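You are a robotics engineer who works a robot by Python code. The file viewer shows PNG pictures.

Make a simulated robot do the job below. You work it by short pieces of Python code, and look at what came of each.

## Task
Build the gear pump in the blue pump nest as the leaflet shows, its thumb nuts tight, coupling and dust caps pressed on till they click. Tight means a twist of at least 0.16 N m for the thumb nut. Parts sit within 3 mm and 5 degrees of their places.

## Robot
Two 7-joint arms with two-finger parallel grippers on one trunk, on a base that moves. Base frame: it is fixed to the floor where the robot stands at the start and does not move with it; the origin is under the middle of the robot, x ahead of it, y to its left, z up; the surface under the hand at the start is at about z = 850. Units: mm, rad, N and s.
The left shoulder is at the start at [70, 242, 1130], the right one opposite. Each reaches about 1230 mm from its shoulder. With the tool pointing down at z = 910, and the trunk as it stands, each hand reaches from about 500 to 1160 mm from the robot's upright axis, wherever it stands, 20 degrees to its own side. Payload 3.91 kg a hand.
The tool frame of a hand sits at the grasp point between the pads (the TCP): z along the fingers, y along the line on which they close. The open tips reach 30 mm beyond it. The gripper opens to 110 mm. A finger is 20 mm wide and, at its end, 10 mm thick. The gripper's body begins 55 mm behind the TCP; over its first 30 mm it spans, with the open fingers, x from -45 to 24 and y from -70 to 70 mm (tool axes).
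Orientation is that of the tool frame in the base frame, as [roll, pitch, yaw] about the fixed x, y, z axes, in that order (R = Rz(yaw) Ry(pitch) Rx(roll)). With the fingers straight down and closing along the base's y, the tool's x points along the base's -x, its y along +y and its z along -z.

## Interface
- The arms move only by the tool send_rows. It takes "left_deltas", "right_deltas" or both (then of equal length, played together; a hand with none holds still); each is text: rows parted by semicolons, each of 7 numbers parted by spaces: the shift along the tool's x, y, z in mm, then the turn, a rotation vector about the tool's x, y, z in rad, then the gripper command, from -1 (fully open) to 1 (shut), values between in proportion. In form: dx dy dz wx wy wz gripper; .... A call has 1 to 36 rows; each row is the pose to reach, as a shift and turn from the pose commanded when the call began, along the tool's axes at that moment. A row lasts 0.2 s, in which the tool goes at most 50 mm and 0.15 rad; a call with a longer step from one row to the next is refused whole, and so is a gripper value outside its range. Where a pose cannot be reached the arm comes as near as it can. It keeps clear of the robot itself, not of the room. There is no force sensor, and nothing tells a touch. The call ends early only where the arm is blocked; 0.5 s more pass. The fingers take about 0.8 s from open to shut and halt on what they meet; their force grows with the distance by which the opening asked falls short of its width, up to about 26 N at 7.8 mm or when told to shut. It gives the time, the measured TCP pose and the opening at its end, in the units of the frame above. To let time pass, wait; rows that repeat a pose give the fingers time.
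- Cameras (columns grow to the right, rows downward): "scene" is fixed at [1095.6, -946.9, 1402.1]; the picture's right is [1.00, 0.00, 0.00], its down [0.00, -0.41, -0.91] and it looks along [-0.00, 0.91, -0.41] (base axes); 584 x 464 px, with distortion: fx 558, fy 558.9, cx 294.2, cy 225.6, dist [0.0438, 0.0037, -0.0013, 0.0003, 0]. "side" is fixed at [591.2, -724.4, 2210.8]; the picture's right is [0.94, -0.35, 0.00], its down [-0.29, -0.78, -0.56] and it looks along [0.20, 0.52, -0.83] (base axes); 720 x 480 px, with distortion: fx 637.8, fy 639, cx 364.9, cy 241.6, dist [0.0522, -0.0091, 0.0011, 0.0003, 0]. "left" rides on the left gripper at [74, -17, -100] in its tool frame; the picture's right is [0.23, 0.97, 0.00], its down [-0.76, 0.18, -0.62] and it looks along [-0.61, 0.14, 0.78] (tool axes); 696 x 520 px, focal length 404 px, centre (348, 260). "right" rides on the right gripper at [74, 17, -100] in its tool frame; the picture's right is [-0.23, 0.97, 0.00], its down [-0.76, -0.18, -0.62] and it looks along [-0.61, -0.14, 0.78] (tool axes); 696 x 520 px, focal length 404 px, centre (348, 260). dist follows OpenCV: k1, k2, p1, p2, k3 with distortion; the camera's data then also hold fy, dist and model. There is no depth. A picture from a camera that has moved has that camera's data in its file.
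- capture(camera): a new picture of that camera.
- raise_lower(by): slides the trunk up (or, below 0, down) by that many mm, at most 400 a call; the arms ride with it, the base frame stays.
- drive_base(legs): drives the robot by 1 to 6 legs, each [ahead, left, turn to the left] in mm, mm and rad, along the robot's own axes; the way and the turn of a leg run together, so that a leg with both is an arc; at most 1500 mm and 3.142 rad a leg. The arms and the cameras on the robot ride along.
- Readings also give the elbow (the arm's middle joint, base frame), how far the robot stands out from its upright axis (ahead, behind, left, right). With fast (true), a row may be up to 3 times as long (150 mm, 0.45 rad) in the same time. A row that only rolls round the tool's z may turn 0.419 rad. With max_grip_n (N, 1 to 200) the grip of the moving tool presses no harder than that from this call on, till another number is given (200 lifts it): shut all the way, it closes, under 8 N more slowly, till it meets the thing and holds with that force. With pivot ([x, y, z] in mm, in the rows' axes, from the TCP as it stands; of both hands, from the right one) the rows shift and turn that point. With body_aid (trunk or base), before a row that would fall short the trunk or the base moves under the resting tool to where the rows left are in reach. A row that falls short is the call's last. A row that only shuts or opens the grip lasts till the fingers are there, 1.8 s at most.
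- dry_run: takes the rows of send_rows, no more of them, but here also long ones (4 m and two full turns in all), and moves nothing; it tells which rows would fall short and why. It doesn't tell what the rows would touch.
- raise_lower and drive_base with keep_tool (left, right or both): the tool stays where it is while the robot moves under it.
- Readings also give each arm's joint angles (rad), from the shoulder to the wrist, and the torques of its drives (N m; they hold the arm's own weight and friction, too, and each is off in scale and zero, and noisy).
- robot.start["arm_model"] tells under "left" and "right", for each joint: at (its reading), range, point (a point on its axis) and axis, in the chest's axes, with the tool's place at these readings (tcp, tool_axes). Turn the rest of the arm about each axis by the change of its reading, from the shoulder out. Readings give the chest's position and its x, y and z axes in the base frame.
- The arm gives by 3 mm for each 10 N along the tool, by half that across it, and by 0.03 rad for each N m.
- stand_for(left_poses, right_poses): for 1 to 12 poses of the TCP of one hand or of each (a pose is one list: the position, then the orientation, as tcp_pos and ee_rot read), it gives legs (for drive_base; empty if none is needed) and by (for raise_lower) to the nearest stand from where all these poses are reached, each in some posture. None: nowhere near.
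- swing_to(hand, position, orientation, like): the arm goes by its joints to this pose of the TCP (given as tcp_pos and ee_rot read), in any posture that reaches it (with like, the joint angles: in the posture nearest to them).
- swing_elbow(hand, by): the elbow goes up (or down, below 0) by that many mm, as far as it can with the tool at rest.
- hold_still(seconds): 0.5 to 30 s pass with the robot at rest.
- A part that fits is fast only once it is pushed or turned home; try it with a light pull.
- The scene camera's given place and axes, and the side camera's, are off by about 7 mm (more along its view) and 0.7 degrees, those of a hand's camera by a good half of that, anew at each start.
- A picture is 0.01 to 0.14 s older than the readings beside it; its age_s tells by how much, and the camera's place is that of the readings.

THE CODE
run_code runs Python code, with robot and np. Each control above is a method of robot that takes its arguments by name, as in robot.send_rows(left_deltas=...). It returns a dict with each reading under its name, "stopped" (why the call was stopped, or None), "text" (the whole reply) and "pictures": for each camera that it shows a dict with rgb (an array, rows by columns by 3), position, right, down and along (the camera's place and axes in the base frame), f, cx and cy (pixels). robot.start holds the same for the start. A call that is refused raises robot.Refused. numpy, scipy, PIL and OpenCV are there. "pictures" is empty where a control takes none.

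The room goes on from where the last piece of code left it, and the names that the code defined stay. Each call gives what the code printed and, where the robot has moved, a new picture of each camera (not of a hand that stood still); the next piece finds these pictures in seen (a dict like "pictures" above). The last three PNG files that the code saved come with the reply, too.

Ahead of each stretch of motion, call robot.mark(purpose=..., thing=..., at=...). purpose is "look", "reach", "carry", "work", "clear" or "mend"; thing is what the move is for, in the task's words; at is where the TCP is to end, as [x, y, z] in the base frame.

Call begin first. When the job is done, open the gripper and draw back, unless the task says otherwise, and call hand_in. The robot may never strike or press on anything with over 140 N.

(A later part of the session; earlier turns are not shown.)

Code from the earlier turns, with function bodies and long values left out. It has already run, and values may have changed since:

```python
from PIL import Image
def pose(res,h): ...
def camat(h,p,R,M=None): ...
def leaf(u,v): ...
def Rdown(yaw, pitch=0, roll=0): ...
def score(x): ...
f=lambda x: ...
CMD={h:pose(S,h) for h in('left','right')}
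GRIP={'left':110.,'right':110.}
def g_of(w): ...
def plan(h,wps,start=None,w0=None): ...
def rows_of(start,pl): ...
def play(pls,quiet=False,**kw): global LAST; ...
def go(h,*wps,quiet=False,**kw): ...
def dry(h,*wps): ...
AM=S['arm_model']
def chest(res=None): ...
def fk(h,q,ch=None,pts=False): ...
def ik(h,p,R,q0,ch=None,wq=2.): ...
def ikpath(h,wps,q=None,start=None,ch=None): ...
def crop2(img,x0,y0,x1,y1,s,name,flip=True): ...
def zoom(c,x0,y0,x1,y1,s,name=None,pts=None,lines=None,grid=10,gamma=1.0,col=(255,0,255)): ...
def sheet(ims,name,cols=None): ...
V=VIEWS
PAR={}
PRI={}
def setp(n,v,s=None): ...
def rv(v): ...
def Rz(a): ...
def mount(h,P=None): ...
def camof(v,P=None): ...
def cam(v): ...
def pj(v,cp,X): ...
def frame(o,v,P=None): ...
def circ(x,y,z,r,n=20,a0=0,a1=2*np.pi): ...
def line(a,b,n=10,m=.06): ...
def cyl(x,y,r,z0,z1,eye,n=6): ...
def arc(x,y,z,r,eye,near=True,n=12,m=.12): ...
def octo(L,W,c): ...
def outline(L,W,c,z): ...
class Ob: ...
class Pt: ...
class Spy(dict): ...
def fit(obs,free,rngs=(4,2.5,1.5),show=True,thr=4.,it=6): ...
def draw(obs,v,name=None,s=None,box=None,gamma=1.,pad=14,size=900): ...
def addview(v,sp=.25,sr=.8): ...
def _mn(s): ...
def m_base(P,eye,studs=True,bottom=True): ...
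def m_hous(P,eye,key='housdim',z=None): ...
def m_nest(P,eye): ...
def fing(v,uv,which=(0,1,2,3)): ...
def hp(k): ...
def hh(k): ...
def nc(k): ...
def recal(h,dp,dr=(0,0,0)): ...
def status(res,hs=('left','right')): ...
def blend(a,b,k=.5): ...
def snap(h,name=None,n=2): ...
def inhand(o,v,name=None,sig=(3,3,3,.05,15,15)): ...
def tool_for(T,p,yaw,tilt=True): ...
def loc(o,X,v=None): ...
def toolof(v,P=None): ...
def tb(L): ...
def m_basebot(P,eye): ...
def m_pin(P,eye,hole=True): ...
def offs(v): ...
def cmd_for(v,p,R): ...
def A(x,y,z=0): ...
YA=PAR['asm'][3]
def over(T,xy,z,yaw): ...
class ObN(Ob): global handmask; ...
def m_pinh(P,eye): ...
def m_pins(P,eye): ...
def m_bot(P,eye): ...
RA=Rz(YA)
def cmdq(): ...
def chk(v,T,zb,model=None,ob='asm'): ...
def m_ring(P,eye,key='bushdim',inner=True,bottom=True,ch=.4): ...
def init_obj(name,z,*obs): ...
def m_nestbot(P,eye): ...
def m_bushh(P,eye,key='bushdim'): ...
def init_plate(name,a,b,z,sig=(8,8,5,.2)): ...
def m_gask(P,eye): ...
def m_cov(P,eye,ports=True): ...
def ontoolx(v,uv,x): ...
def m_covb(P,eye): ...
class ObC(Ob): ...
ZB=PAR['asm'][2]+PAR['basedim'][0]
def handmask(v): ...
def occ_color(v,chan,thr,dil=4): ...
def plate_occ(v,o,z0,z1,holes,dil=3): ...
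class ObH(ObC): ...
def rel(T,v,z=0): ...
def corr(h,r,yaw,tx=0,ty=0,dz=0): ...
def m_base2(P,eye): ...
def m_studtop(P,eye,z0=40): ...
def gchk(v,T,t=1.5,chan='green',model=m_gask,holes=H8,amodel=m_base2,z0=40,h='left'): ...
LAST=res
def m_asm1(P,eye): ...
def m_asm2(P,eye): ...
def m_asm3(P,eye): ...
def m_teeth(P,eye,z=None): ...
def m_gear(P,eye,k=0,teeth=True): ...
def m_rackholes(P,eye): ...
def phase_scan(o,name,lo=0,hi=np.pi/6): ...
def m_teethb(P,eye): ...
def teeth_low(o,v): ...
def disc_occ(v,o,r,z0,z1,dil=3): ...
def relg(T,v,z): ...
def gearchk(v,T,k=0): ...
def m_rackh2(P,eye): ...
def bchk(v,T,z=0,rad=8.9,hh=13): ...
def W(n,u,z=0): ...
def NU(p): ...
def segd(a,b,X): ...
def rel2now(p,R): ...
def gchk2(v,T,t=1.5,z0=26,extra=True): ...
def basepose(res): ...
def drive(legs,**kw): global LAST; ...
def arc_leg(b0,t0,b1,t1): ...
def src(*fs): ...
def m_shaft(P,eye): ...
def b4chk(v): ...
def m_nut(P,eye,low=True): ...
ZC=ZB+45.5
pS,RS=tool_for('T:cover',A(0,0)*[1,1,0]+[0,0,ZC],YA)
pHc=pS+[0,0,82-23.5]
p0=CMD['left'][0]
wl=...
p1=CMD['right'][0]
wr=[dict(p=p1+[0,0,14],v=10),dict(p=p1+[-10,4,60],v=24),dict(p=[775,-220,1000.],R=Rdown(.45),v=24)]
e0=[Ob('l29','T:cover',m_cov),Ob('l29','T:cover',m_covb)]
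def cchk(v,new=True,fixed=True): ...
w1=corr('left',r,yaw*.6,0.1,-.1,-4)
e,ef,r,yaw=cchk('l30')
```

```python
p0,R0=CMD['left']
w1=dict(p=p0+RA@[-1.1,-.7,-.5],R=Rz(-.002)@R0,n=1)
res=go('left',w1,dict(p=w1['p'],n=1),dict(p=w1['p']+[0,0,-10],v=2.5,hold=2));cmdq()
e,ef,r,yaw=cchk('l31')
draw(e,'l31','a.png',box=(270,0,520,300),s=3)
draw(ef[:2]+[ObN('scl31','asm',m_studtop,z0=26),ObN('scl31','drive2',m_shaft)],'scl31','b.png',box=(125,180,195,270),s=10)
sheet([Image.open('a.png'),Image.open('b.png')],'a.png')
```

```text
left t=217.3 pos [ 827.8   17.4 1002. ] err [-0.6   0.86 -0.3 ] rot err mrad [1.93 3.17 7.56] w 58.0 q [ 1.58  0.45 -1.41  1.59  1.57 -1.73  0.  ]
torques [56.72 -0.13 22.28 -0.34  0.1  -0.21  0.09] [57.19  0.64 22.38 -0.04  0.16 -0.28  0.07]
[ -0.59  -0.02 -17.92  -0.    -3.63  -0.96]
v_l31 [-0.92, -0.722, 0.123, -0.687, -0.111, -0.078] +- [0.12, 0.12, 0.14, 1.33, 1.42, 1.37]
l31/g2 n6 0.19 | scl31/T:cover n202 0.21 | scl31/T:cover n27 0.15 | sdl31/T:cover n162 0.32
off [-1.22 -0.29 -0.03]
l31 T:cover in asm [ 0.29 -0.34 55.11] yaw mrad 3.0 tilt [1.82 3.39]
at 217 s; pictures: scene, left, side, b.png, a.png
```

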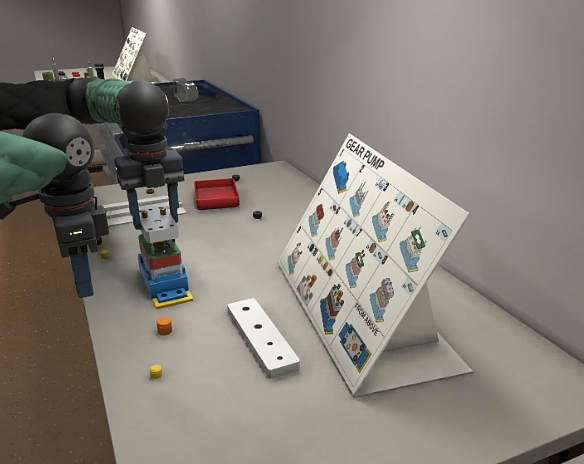

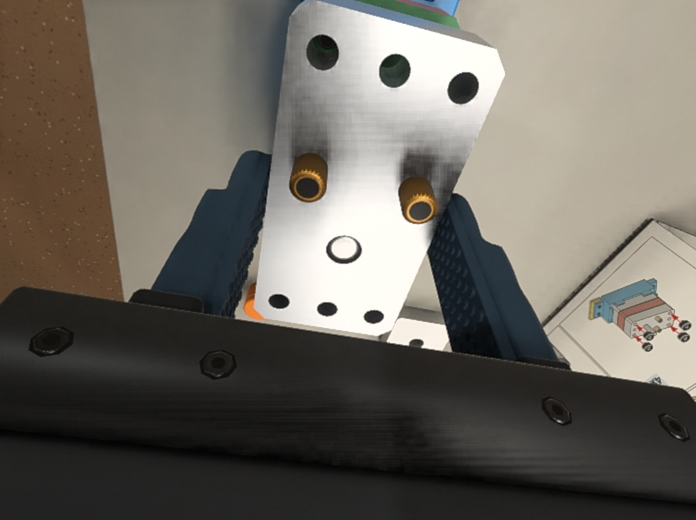

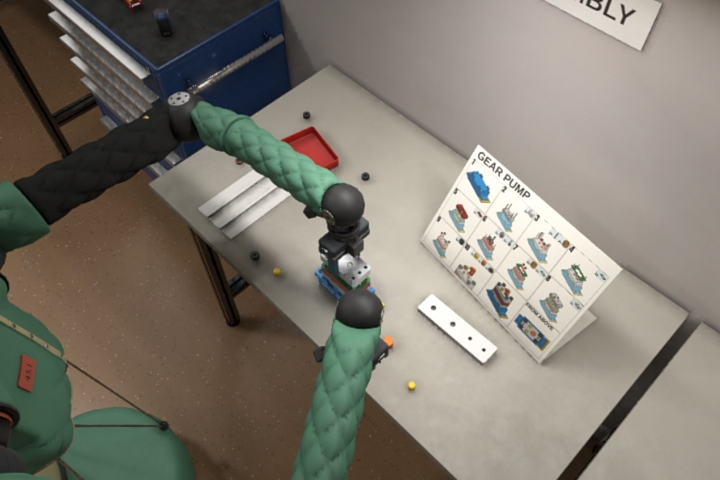

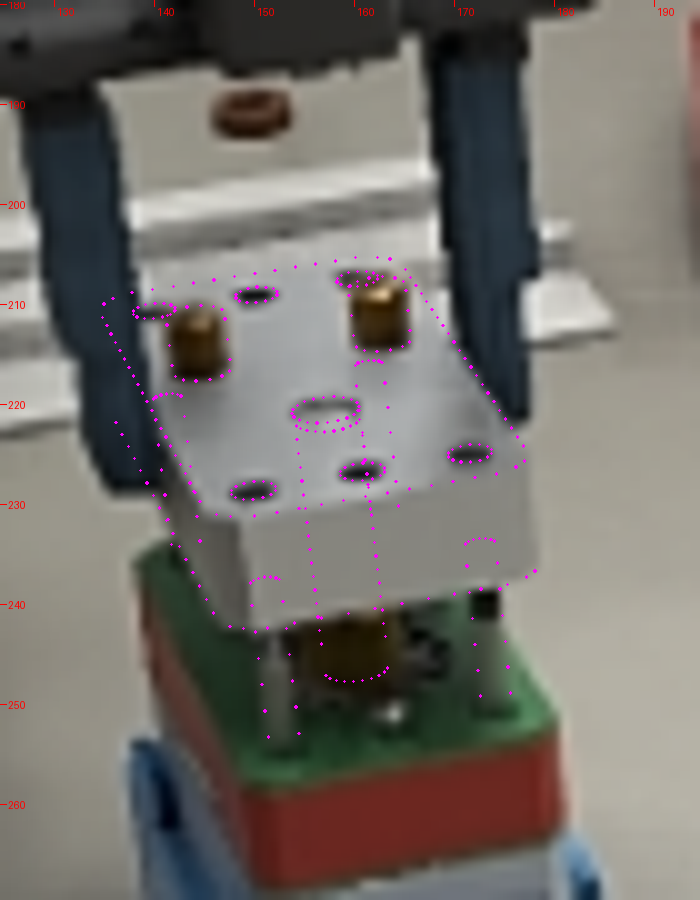

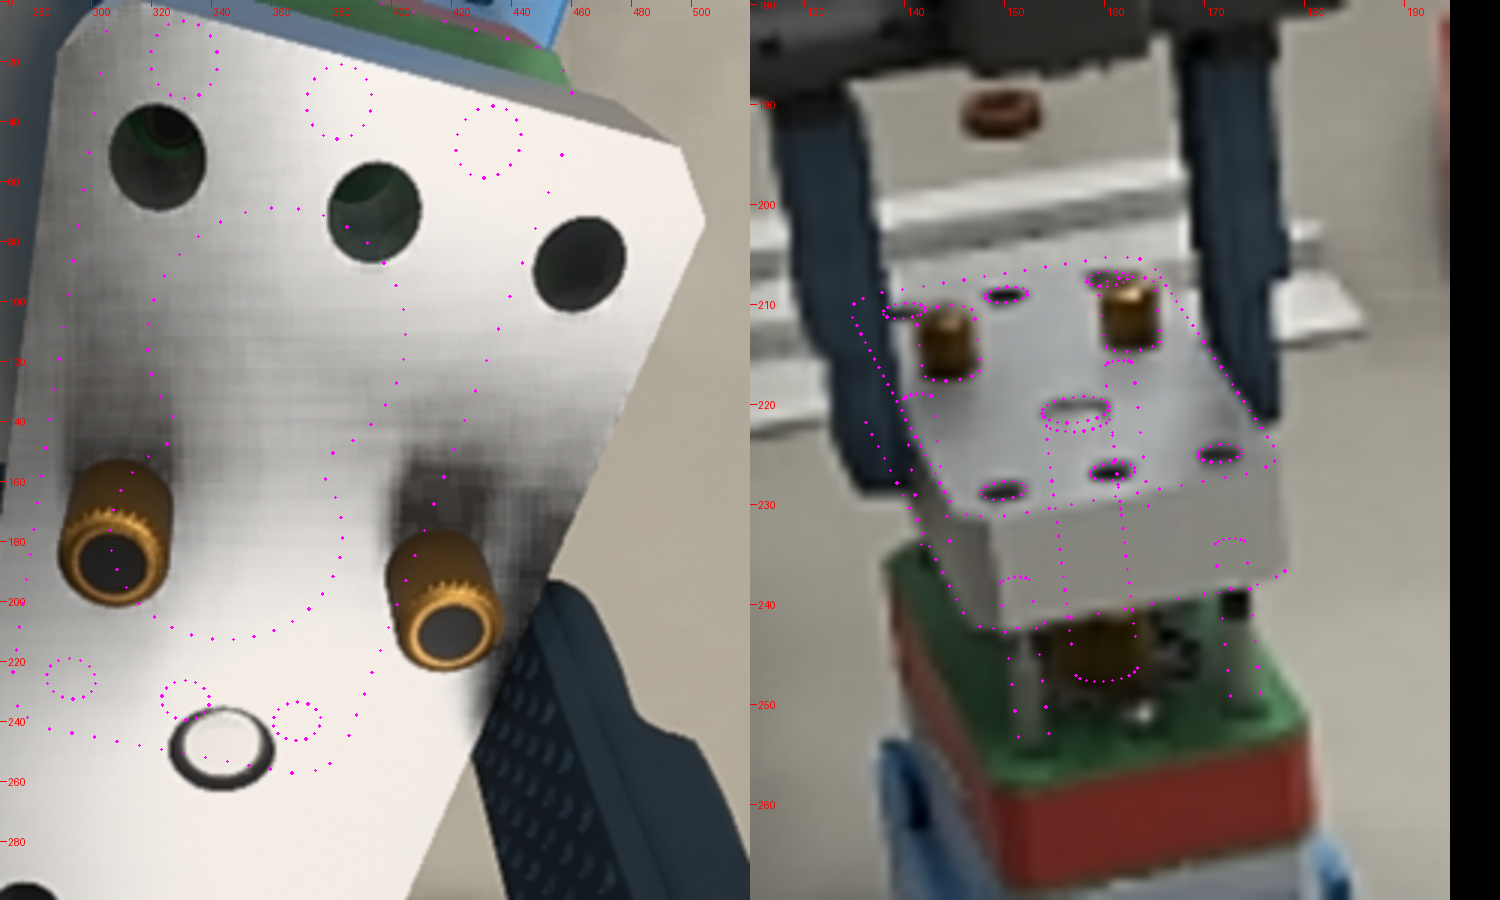

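```python
p0,R0=CMD['left']
pa=p0+RA@[-.3,.1,39-r[2]]
res=go('left',dict(p=pa,R=Rz(-.001)@R0,v=5),dict(p=pa+[0,0,-7],v=2,hold=2));cmdq()
e,ef,r,yaw=cchk('l32')
draw(e,'l32','a.png',box=(270,0,520,300),s=3)
draw(ef[:2]+[ObN('scl32','asm',m_studtop,z0=26)],'scl32','b.png',box=(125,180,195,270),s=10)
sheet([Image.open('a.png'),Image.open('b.png')],'a.png')
```

```text
left t=219.6 pos [828.2  16.9 977.7] err [-0.17  0.05 -1.49] rot err mrad [1.93 3.17 8.56] w 58.0 q [ 1.55  0.46 -1.42  1.6   1.55 -1.71  0.  ]
torques [57.19  0.64 22.38 -0.04  0.16 -0.28  0.07] [57.    1.28 22.5   0.57  0.19 -0.25  0.09]
[ -0.58  -0.01 -18.07  -0.    -3.34  -2.9 ]
v_l32 [-1.018, -0.104, 1.379, -0.184, -0.231, 0.093] +- [0.13, 0.13, 0.15, 1.38, 1.46, 1.41]
l32/g2 n3 0.31 | scl32/T:cover n203 0.25 | scl32/T:cover n24 0.12 | sdl32/T:cover n165 0.32
off [-1.1  -0.08  0.63]
l32 T:cover in asm [-0.12 -0.01 32.51] yaw mrad 3.0 tilt [0.28 2.77]
at 220 s; pictures: scene, left, side, b.png, a.png
```

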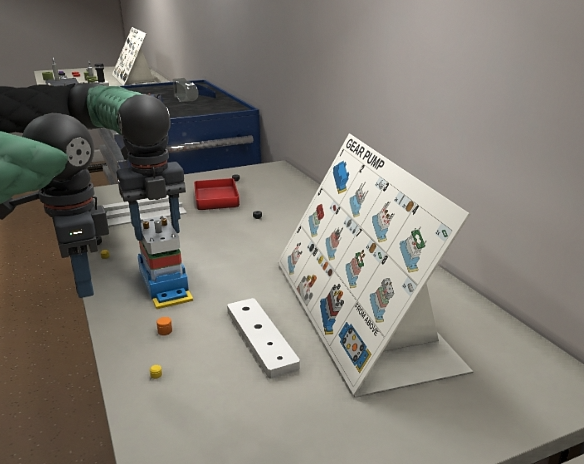

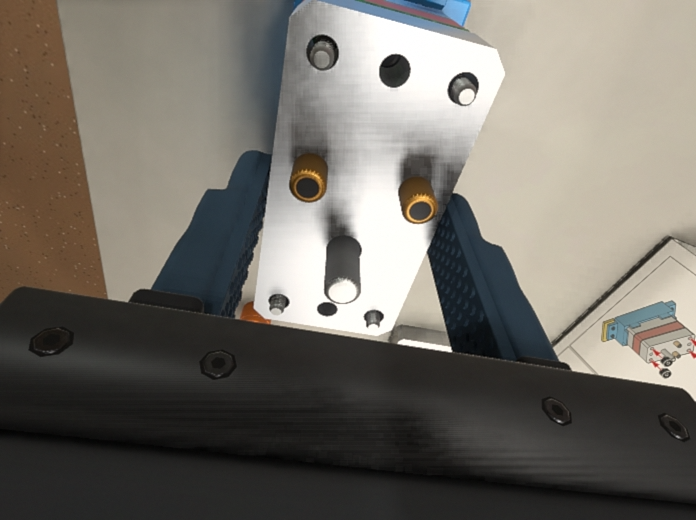

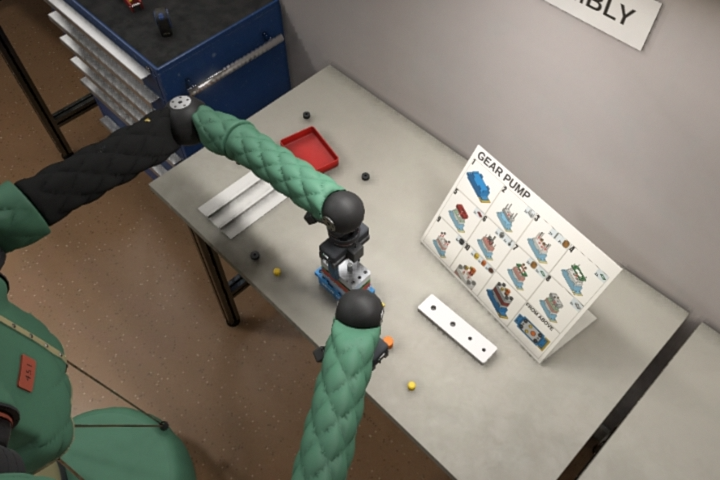

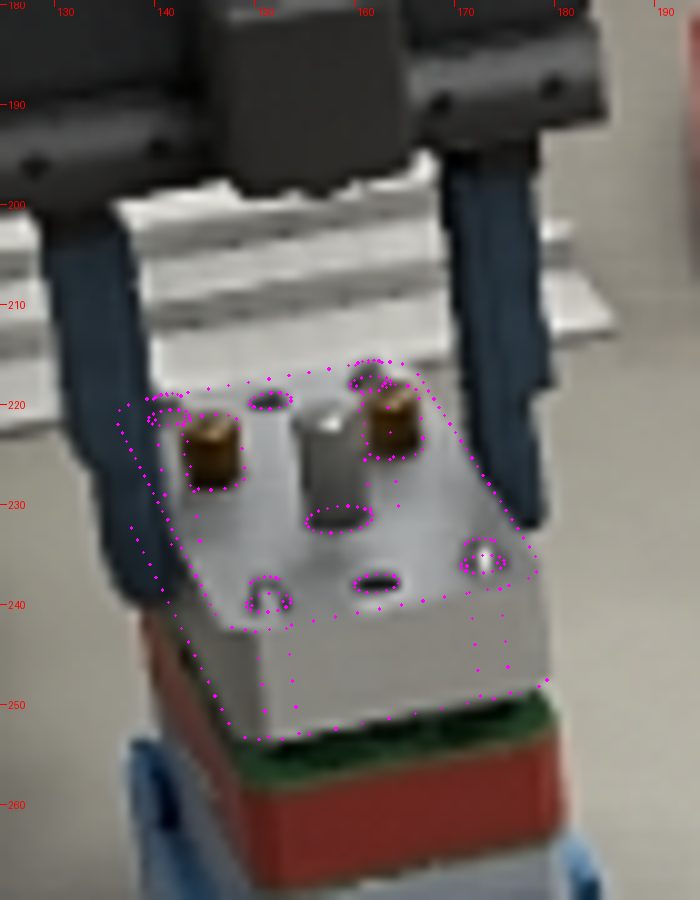

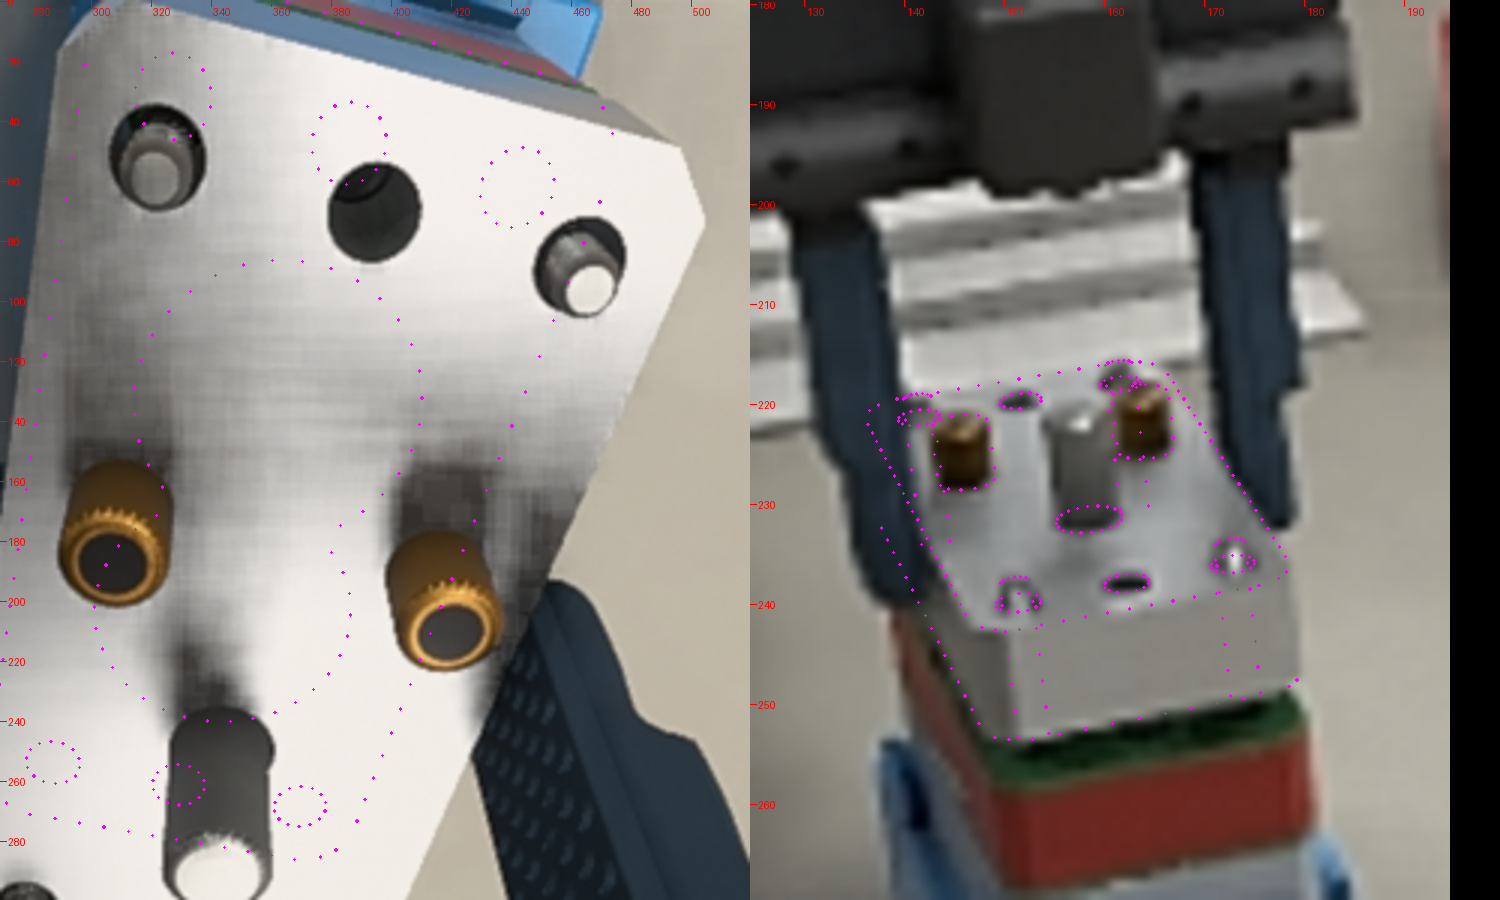

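```python
p0,R0=CMD['left']
res=go('left',dict(p=p0+[0,0,-10.5],R=Rz(-.001)@R0,v=2,hold=2));cmdq()
e,ef,r,yaw=cchk('l33')
draw(e,'l33','a.png',box=(270,0,520,300),s=3)
draw(ef[:2]+[ObN('scl33','asm',m_studtop,z0=26)],'scl33','b.png',box=(125,190,195,280),s=10)
sheet([Image.open('a.png'),Image.open('b.png')],'a.png')
```

```text
left t=221.5 pos [826.9  17.6 970.4] err [-1.47  0.75  1.71] rot err mrad [ 0.13 -0.08  0.56] w 58.0 q [ 1.54  0.46 -1.42  1.6   1.54 -1.7  -0.01]
torques [57.    1.28 22.5   0.57  0.19 -0.25  0.09] [53.11  0.81 19.6  -0.27  0.06 -0.27  0.1 ]
[ -0.6   -0.03 -18.14  -0.    -0.95  -2.76]
v_l33 [-0.278, 0.588, 1.436, 0.095, 0.175, -0.2] +- [0.14, 0.28, 0.21, 1.39, 1.46, 1.41]
l33/g2 n0 0.00 | scl33/T:cover n204 0.23 | scl33/T:cover n26 0.11 | sdl33/T:cover n159 0.26
off [-1.01  0.96  2.29]
l33 T:cover in asm [-1.    0.58 23.6 ] yaw mrad -2.0 tilt [-0.65 -0.46]
at 222 s; pictures: scene, left, side, b.png, a.png
```

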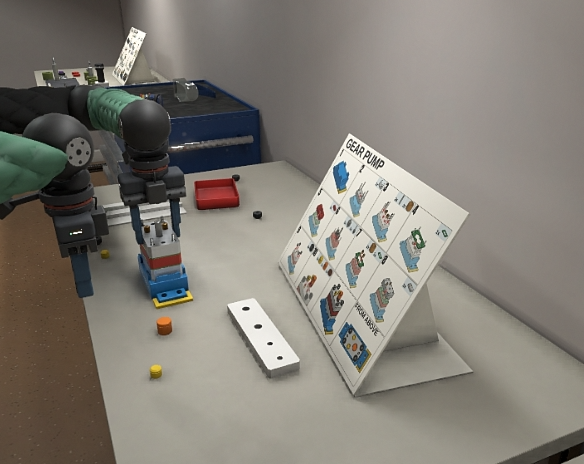

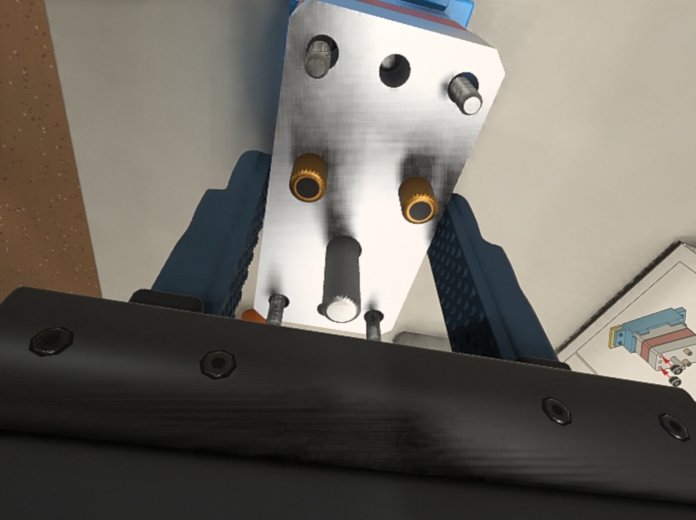

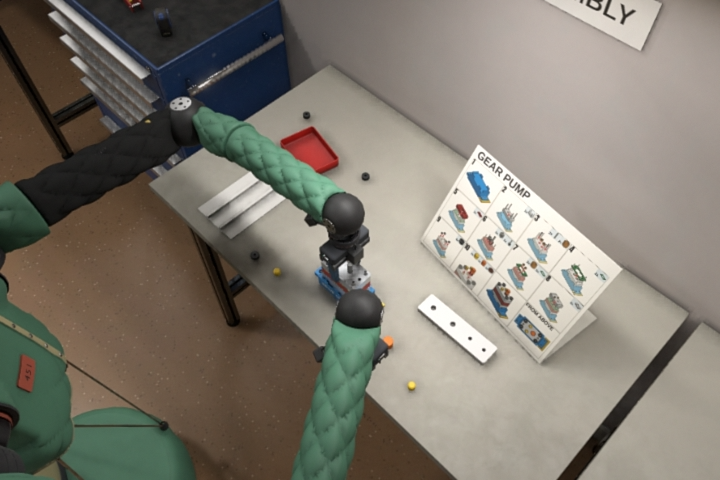

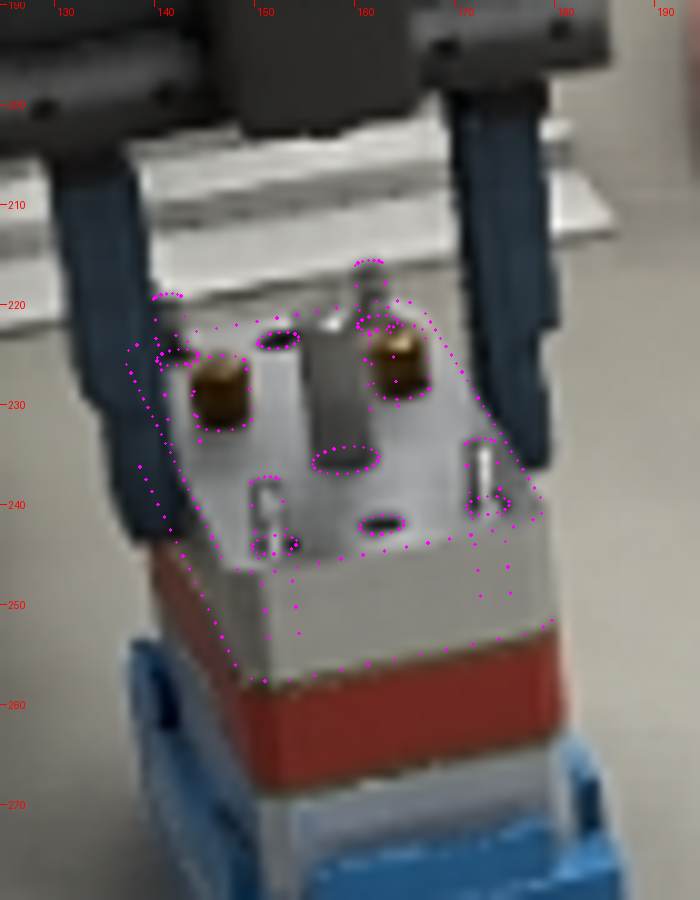

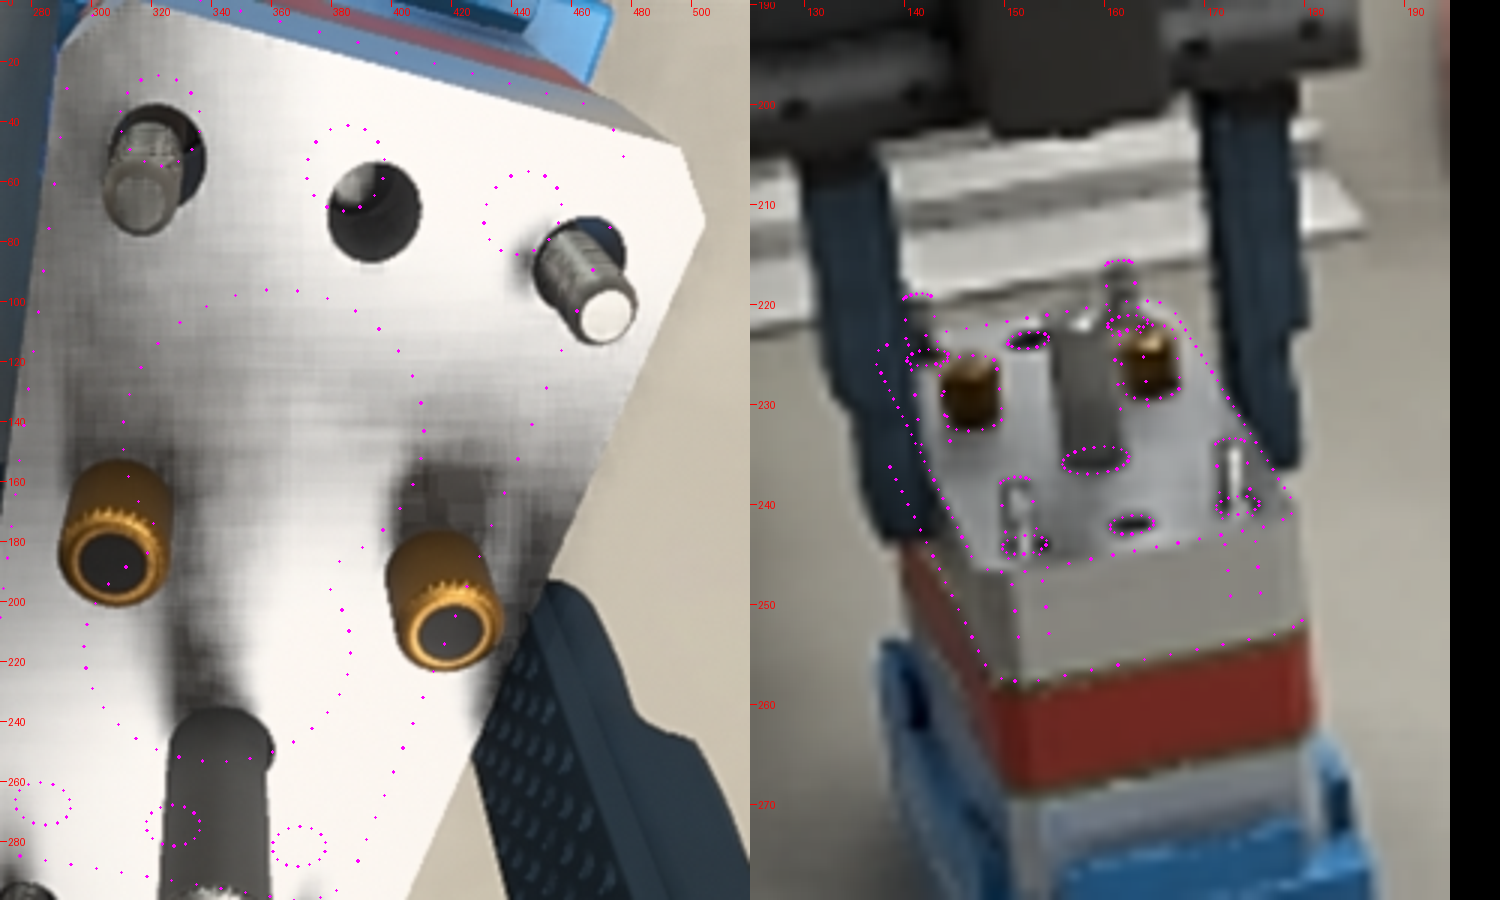

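```python
p0,R0=CMD['left']
robot.mark(purpose="clear",thing="cover",at=[float(p0[0]),float(p0[1]),1026.])
res=go('left',dict(p=p0+[0,0,1],w=70,n=1,hold=1),dict(p=p0+[0,0,20],v=16),dict(p=[p0[0],p0[1],1026.],v=28))
c=snap('left','l34',3);snap('scene','sc34',6);snap('side','sd34',6)
def m_stud2(P,eye,z0=47):
    sx,sy,bx,dx=P['holes'];t,rd,rb,rs,hs=P['basedim'];rs=P['studr'][0];hs=P['studr'][1];out=[]
    for a in(-1,1):
        for b in(-1,1): out+=cyl(a*sx,b*sy,rs,t+z0+1,t+hs-2,eye,4)+[arc(a*sx,b*sy,t+hs-.8,rs,eye,False,7)]
    return out
setp('studr',[2.8,59.4],[.3,1])
setp('c1',[*A(-.5,.4)[:2],ZB+45.6,YA],[1,1,1,.01])
e=[Ob('l34','c1',m_cov),Ob('l34','c1',m_covb),Ob('l34','asm',m_stud2),Ob('l34','nest',m_nest),ObN('sc34','c1',m_cov),ObN('sc34','c1',m_covb),ObN('sc34','asm',m_stud2)]
fit(e[:3]+e[4:],['c1','v_l34','studr'],rngs=(4,2,1.5));print(loc('asm',PAR['c1'][:3])-[0,0,PAR['basedim'][0]],offs('l34')[0])
draw(e[:3],'l34','a.png')
```

```text
left t=223.6 pos [ 827.7   18.8 1027.4] err [-0.67  1.95  1.4 ] rot err mrad [1.04 2.74 0.56] w 69.8 q [ 1.6   0.45 -1.4   1.58  1.59 -1.75 -0.01]
c1 [827.241, 17.865, 953.346, -1.144] +- [0.07, 0.08, 0.13, 0.0]
v_l34 [-0.18, 0.397, 0.364, -0.047, 0.077, -0.489] +- [0.11, 0.1, 0.18, 1.27, 1.39, 0.91]
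studr [2.926, 58.906] +- [0.05, 0.23]
l34/c1 n194 0.21 | l34/c1 n3 0.48 | l34/asm n58 0.19 | sc34/c1 n213 0.17 | sc34/c1 n30 0.19 | sc34/asm n60 0.11
[-0.47  0.48 46.1 ] [-0.51  1.37  1.06]
at 224 s; pictures: scene, left, side, a.png
```

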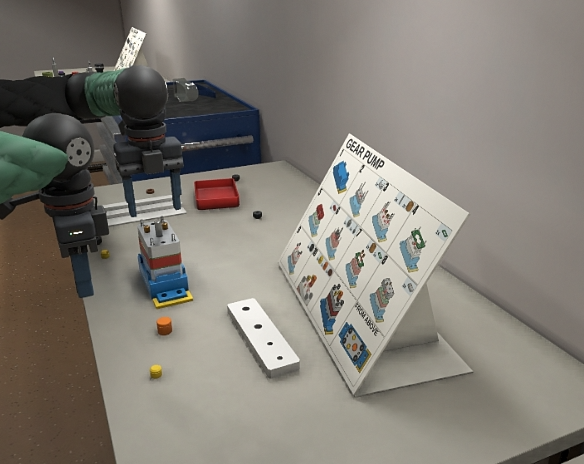

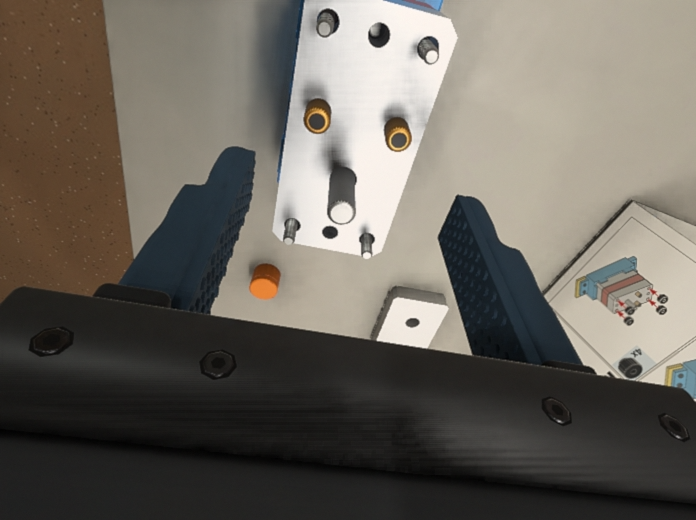

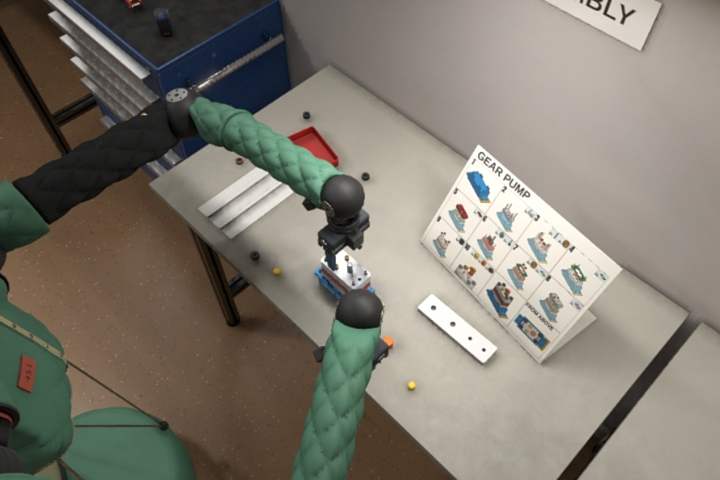

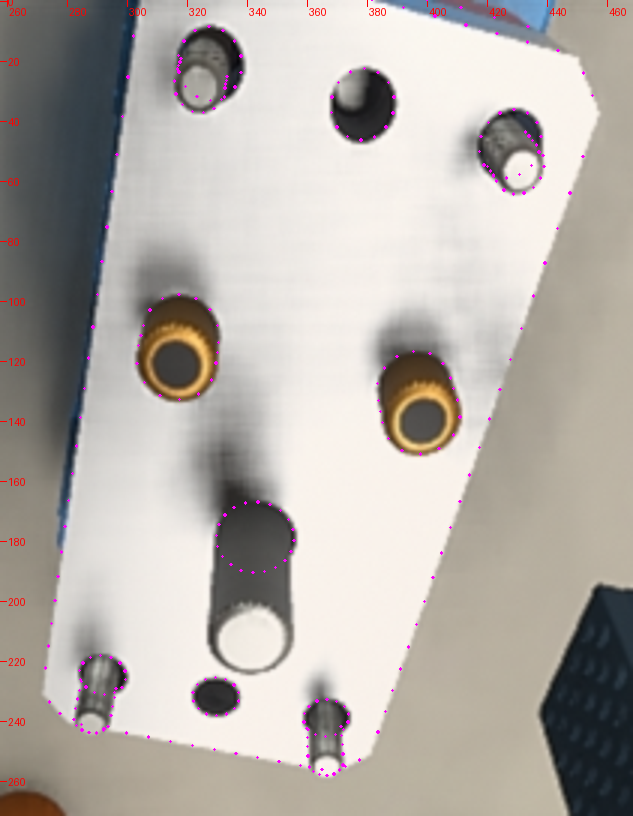

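```python
ST={1:(46.,-19.5),2:(46.,19.5),3:(-46.,-19.5),4:(-46.,19.5)}
ZT=ZB+59.;ZC=ZB+45.9
qL=np.array(LAST['left_joint angles']);qR=np.array(LAST['right_joint angles'])
for k,s in ST.items():
    p=A(*s)*[1,1,0]+[0,0,ZT+35]
    qr,er=ik('right',p,Rdown(.45),qR);ql,el=ik('left',p,Rdown(YA),qL)
    print(k,p,'right',qr,'yaw at q7=-2.9: %.2f'%(.45+2.9+qr[6]),'| left',ql,'yaw at q7=2.9: %.2f'%(YA+2.9-ql[6]))
print(AM['right']['range'],AM['left']['range'])
pN,RN1=tool_for('T:nut1',A(*ST[1])*[1,1,0]+[0,0,ZT+5],.8,tilt=False)
print(pN)
wr=[dict(p=pN+[-8,-30,6],R=RN1,v=30),dict(p=pN,v=14,hold=2)]
dry('right',*wr)
r=dry('right',*wr,dict(R=Rdown(-.7),a=.3),dict(R=Rdown(-2.2),a=.3),dict(R=Rdown(-3.7),a=.3),dict(R=Rdown(-4.9),a=.3))
n2=PAR['nut2'];tg2=np.array([n2[0],n2[1],849.8+4.5+30.4])
wl=[dict(p=CMD['left'][0]+[-70,65,0],v=36),dict(p=tg2+[14,-12,80],R=Rdown(.1),w=38,v=36),dict(p=tg2+[0,0,28],v=20,hold=2)]
dry('left',*wl);print(ikpath('left',wl))
```

```text
1 [ 828.41  -32.71 1001.32] right [ 1.73  0.48 -1.65  1.58 -1.43  1.57 -2.49] yaw at q7=-2.9: 0.86 | left [ 1.57  0.37 -1.42  1.52  1.56 -1.72  0.01] yaw at q7=2.9: 1.75
2 [ 863.87  -16.48 1001.32] right [ 1.73  0.42 -1.65  1.46 -1.43  1.58 -2.55] yaw at q7=-2.9: 0.80 | left [ 1.58  0.36 -1.42  1.43  1.56 -1.71 -0.07] yaw at q7=2.9: 1.83
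3 [ 790.12   50.95 1001.32] right [ 1.74  0.37 -1.64  1.61 -1.42  1.56 -2.36] yaw at q7=-2.9: 0.99 | left [ 1.56  0.54 -1.41  1.7   1.58 -1.73  0.02] yaw at q7=2.9: 1.74
4 [ 825.59   67.18 1001.32] right [ 1.73  0.32 -1.64  1.49 -1.42  1.57 -2.42] yaw at q7=-2.9: 0.93 | left [ 1.56  0.53 -1.41  1.61  1.57 -1.72 -0.06] yaw at q7=2.9: 1.82
[[-1.15192, 2.96706], [-0.40143, 2.56563], [-2.56563, 2.56563], [0.03491, 2.51327], [-2.86234, 2.86234], [-2.00713, 2.00713], [-3.00197, 3.00197]] [[-1.15192, 2.96706], [-0.40143, 2.56563], [-2.56563, 2.56563], [0.03491, 2.51327], [-2.86234, 2.86234], [-2.00713, 2.00713], [-3.00197, 3.00197]]
[ 828.61  -32.57 1006.19]
right hand would fall short: row 7, 8, 9, 10, 11, 12 (row 7: the arm would meet the other arm; short by 6.0 mm and 0.017 rad; the last pose is in reach with the trunk moved by 250.0 mm; with body_aid the robot looks for a place from which the rows are in reach)
right hand would fall short: row 7, 8, 9, 10, 11, 12, 13, 14, 15, 16, 17, 18, 19, 20, 21, 22, 23, 24, 25, 26, 27, 28, 29, 30, 31, 32, 33 (row 7: the arm would meet the other arm; short by 6.0 mm and 0.017 rad; the last pose is in reach with the trunk moved by 250.0 mm; with body_aid the robot looks for a place from which the rows are in reach)
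every row is in reach
[ 1.45  0.9  -1.45  2.13  1.52 -1.63  1.32]
at 224 s; pictures: scene, side
```

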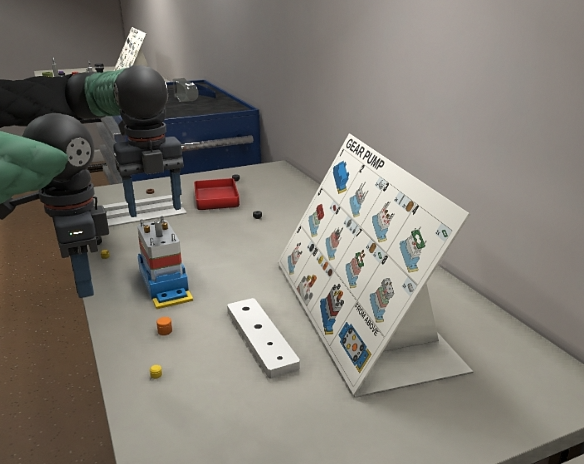

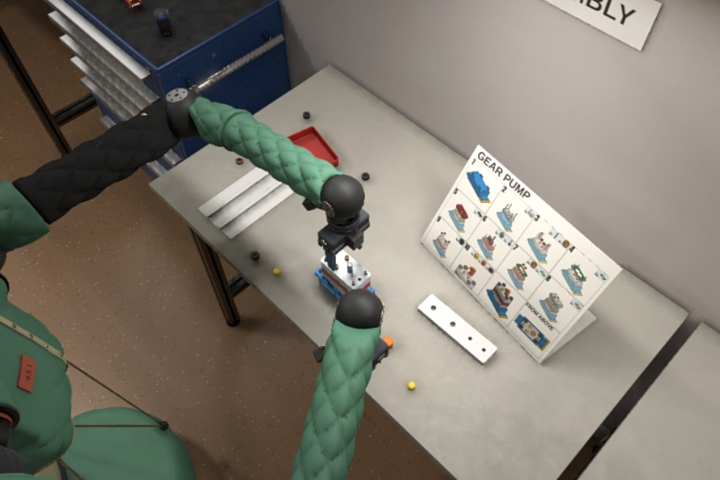

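```python
CMD['left']=(CMD['left'][0]+np.array([-.7,.7,.4]),CMD['left'][1])
pl=plan('left',wl);pr=[(CMD['right'][0],CMD['right'][1],GRIP['right'])]*5+plan('right',wr)
n=max(len(pl),len(pr));pl+=[pl[-1]]*(n-len(pl));pr+=[pr[-1]]*(n-len(pr))
d=robot.dry_run(left_deltas=rows_of(CMD['left'],pl),right_deltas=rows_of(CMD['right'],pr));print(n,d['text'])
if 'short' not in d['text']:
    robot.mark(purpose="carry",thing="thumb nut",at=[float(pN[0]),float(pN[1]),float(ZC+34.9)])
    res=play({'left':pl,'right':pr});cmdq()
    c=snap('right','r59',3);c=snap('left','l35',3)
```

```text
19 every row is in reach
left t=228.3 pos [643.3 185.4 911.2] err [-0.67 -0.74 -1.5 ] rot err mrad [-4.86  2.53 -3.4 ] w 38.1 q [ 1.45  0.89 -1.44  2.15  1.52 -1.64  1.34]
right t=228.3 pos [ 829.4  -31.5 1006.1] err [ 0.79  1.07 -0.09] rot err mrad [-3.26  0.94  1.29] w 20.8 q [ 1.73  0.49 -1.62  1.6  -1.45  1.59 -2.83]
torques [39.6   3.95 19.09  0.33  0.12 -0.1   0.1 ] [51.44 -1.1  22.61 -1.94  0.12  0.58  0.14]
at 228 s; pictures: scene, right, left, side
```

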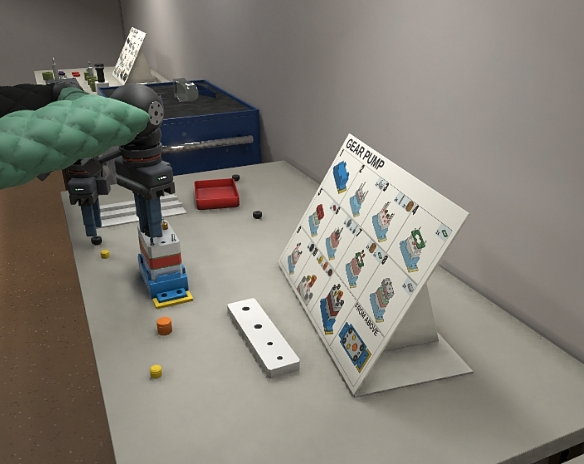

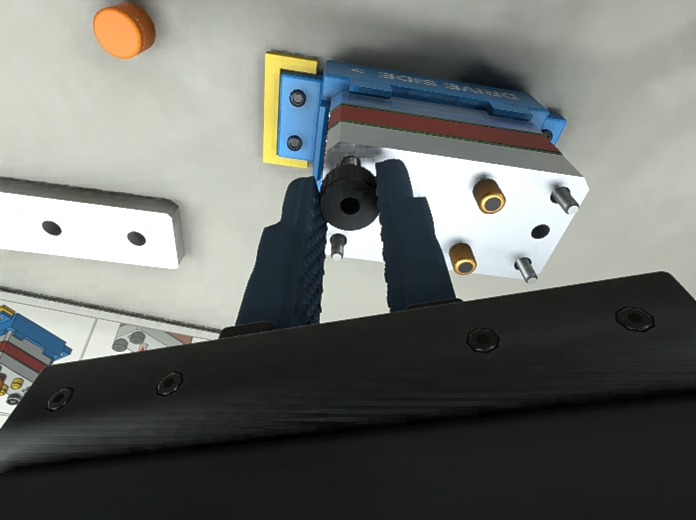

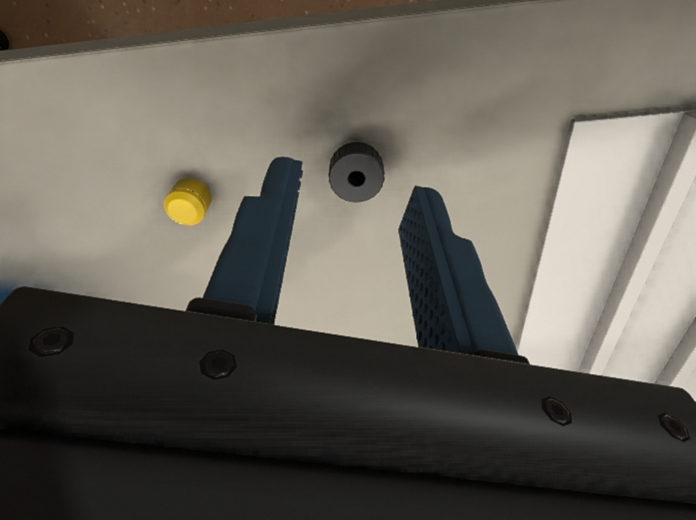

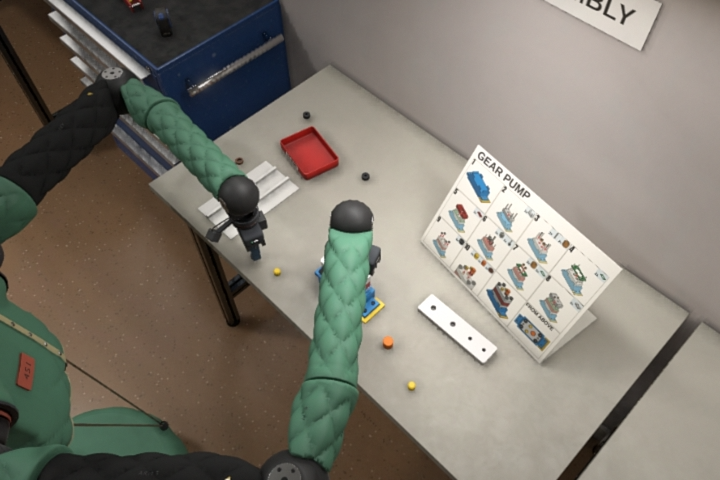

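```python
DONE=[]  # things standing on the cover that hide parts of it: (x,y,r,z0,z1) in asm, above ZB
def occ_all(v,T=None,rad=11.2,hh=14):
    H,W_=V[v]['rgb'].shape[:2];m=np.zeros((H,W_),np.uint8)
    if T: m|=disc_occ(v,T,rad,0,hh)
    for x,y,r_,z0,z1 in DONE:
        setp('_t',[*A(x,y)[:2],ZB,0],[1,1,1,1]);m|=disc_occ(v,'_t',r_,z0,z1,2)
    return m
def nchk(h,v,T,new=True,model=m_nut,rad=11.2,hh=14,refit=True,studs=True):
    if new: snap(h,v,3)
    V[v].pop('occ',None)
    e0=[Ob(v,T,model)] if T else []
    if T and refit: fit(e0,[T],rngs=(3,2,1.5),show=False);print(T,PAR[T])
    V[v]['occ']=occ_all(v,T,rad,hh)
    e=[Ob(v,'c1',m_cov),Ob(v,'c1',m_covb)]+([Ob(v,'asm',m_stud2)] if studs else [])
    fit(e,['v_'+v],rngs=(6,3,2,1.5),show=True)
    if not T: print('off',offs(v)[0]);return e,None
    p,R=frame(T,v);r=loc('asm',p)-[0,0,PAR['basedim'][0]];M=RA.T@R
    print(v,T,'in asm',r,'tilt',M[:2,2]*1000,'off',offs(v)[0]);return e+e0,r
PRI['T:nut1']=(PAR['T:nut1'].copy(),np.array([2,2,2,1e-4,8,8.]))
e,r=nchk('right','r59','T:nut1',False)
draw(e,'r59','a.png')
```

```text
T:nut1 [ -0.04   0.04 -35.33  -0.     1.61  -3.2 ]
v_r59 [0.267, -0.007, -0.152, -0.72, 0.284, -0.977] +- [0.11, 0.11, 0.18, 1.25, 1.3, 0.94]
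r59/c1 n114 0.16 | r59/c1 n18 0.28 | r59/asm n39 0.23
r59 T:nut1 in asm [ 45.8  -18.55  63.42] tilt [ 0.84 -0.73] off [ 0.66  0.53 -0.2 ]
at 228 s; pictures: a.png
```

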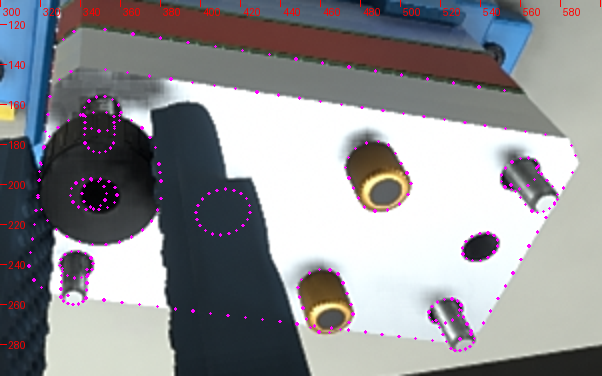

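```python
setp('T:nut1',[-.2,.04,-34.95,0,1.6,-2.5],[.3,.3,.3,1e-4,8,8])
p0,R0=CMD['right']
pa=p0+RA@[.15,-.7,-2]
res=go('right',dict(p=pa,n=1.5),dict(p=pa+[0,0,-5.3],v=2,hold=2));cmdq()
e,r=nchk('right','r60','T:nut1')
draw(e,'r60','a.png',box=(290,100,430,270),s=5)
```

```text
right t=229.9 pos [828.5 -32.2 997.4] err [ 0.46  0.8  -1.49] rot err mrad [-3.26  0.94  1.29] w 20.8 q [ 1.72  0.5  -1.62  1.61 -1.45  1.58 -2.83]
torques [51.44 -1.1  22.61 -1.94  0.12  0.58  0.14] [51.27 -0.02 22.79 -1.19  0.13  0.55  0.12]
T:nut1 [ -0.18   0.09 -35.02  -0.     1.09  -3.28]
v_r60 [0.082, -0.443, 0.089, -0.644, 0.276, -0.654] +- [0.11, 0.12, 0.18, 1.26, 1.3, 0.99]
r60/c1 n107 0.18 | r60/c1 n18 0.29 | r60/asm n27 0.26
r60 T:nut1 in asm [ 46.32 -19.95  55.97] tilt [ 0.45 -1.04] off [ 0.31 -0.05 -0.66]
at 230 s; pictures: scene, right, side, a.png
```

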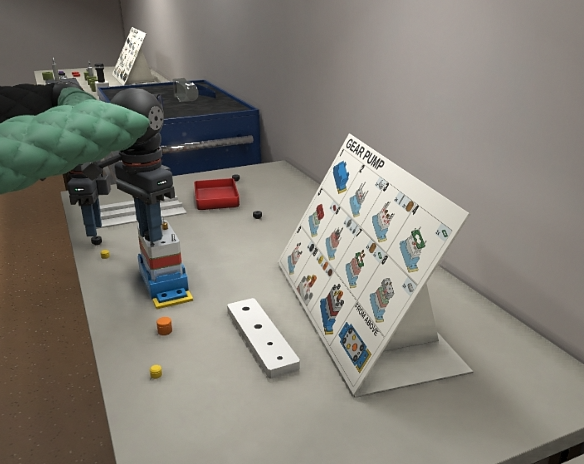

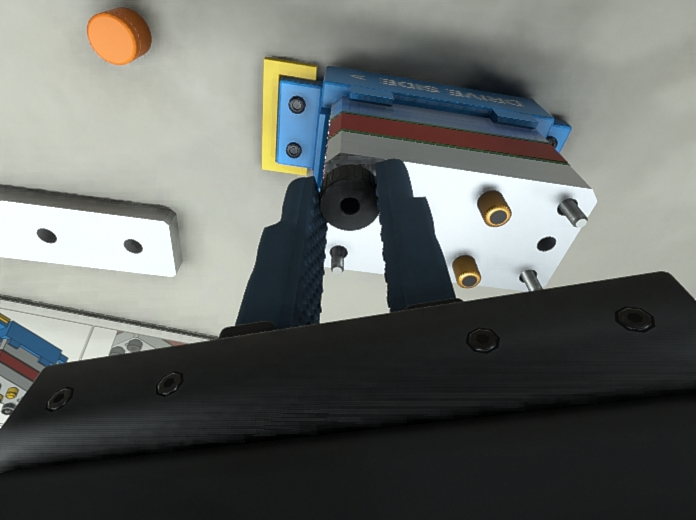

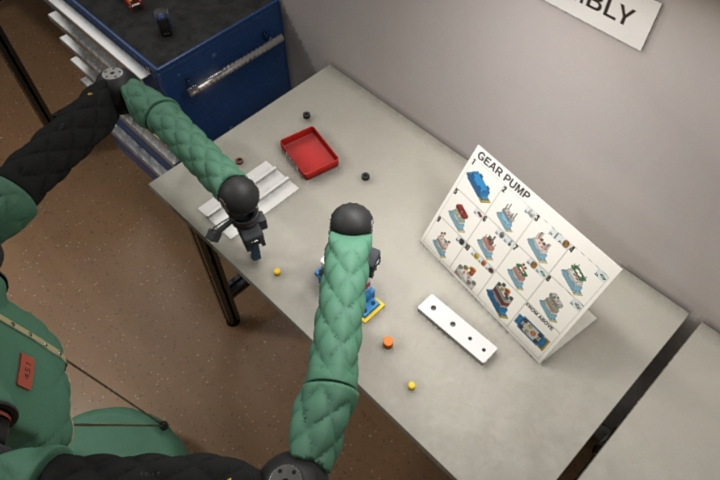

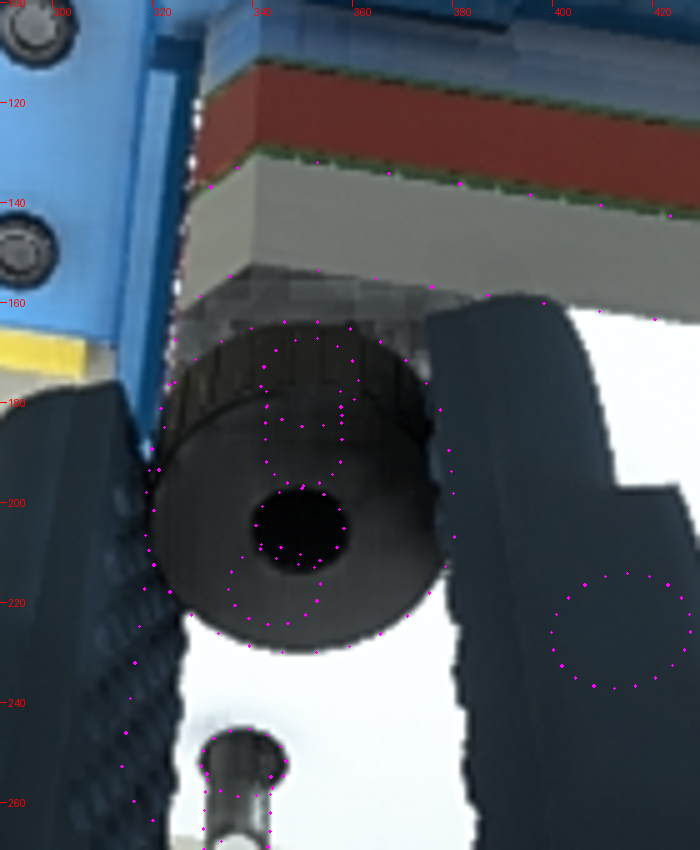

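```python
p0,R0=CMD['right']
res=go('right',dict(p=p0+RA@[-.2,.3,-5],v=2,hold=2));cmdq()
e,r=nchk('right','r61','T:nut1')
draw(e,'r61','a.png',box=(290,100,430,270),s=5)
```

```text
right t=231.3 pos [827.9 -32.4 993.7] err [-0.33  0.29 -0.19] rot err mrad [-3.26  0.94  1.29] w 20.8 q [ 1.71  0.5  -1.62  1.61 -1.46  1.58 -2.83]
torques [51.27 -0.02 22.79 -1.19  0.13  0.55  0.12] [50.52 -0.68 22.54 -1.58  0.3   0.61  0.07]
T:nut1 [ -0.25  -0.07 -34.95  -0.     2.22  -4.65]
v_r61 [0.383, -0.38, -0.025, -0.793, -0.162, -0.423] +- [0.11, 0.12, 0.18, 1.27, 1.3, 1.03]
r61/c1 n99 0.22 | r61/c1 n18 0.26 | r61/asm n23 0.25
r61 T:nut1 in asm [ 46.44 -19.81  51.57] tilt [ 1.68 -2.24] off [ 0.22 -0.24 -0.12]
at 231 s; pictures: scene, right, side, a.png
```

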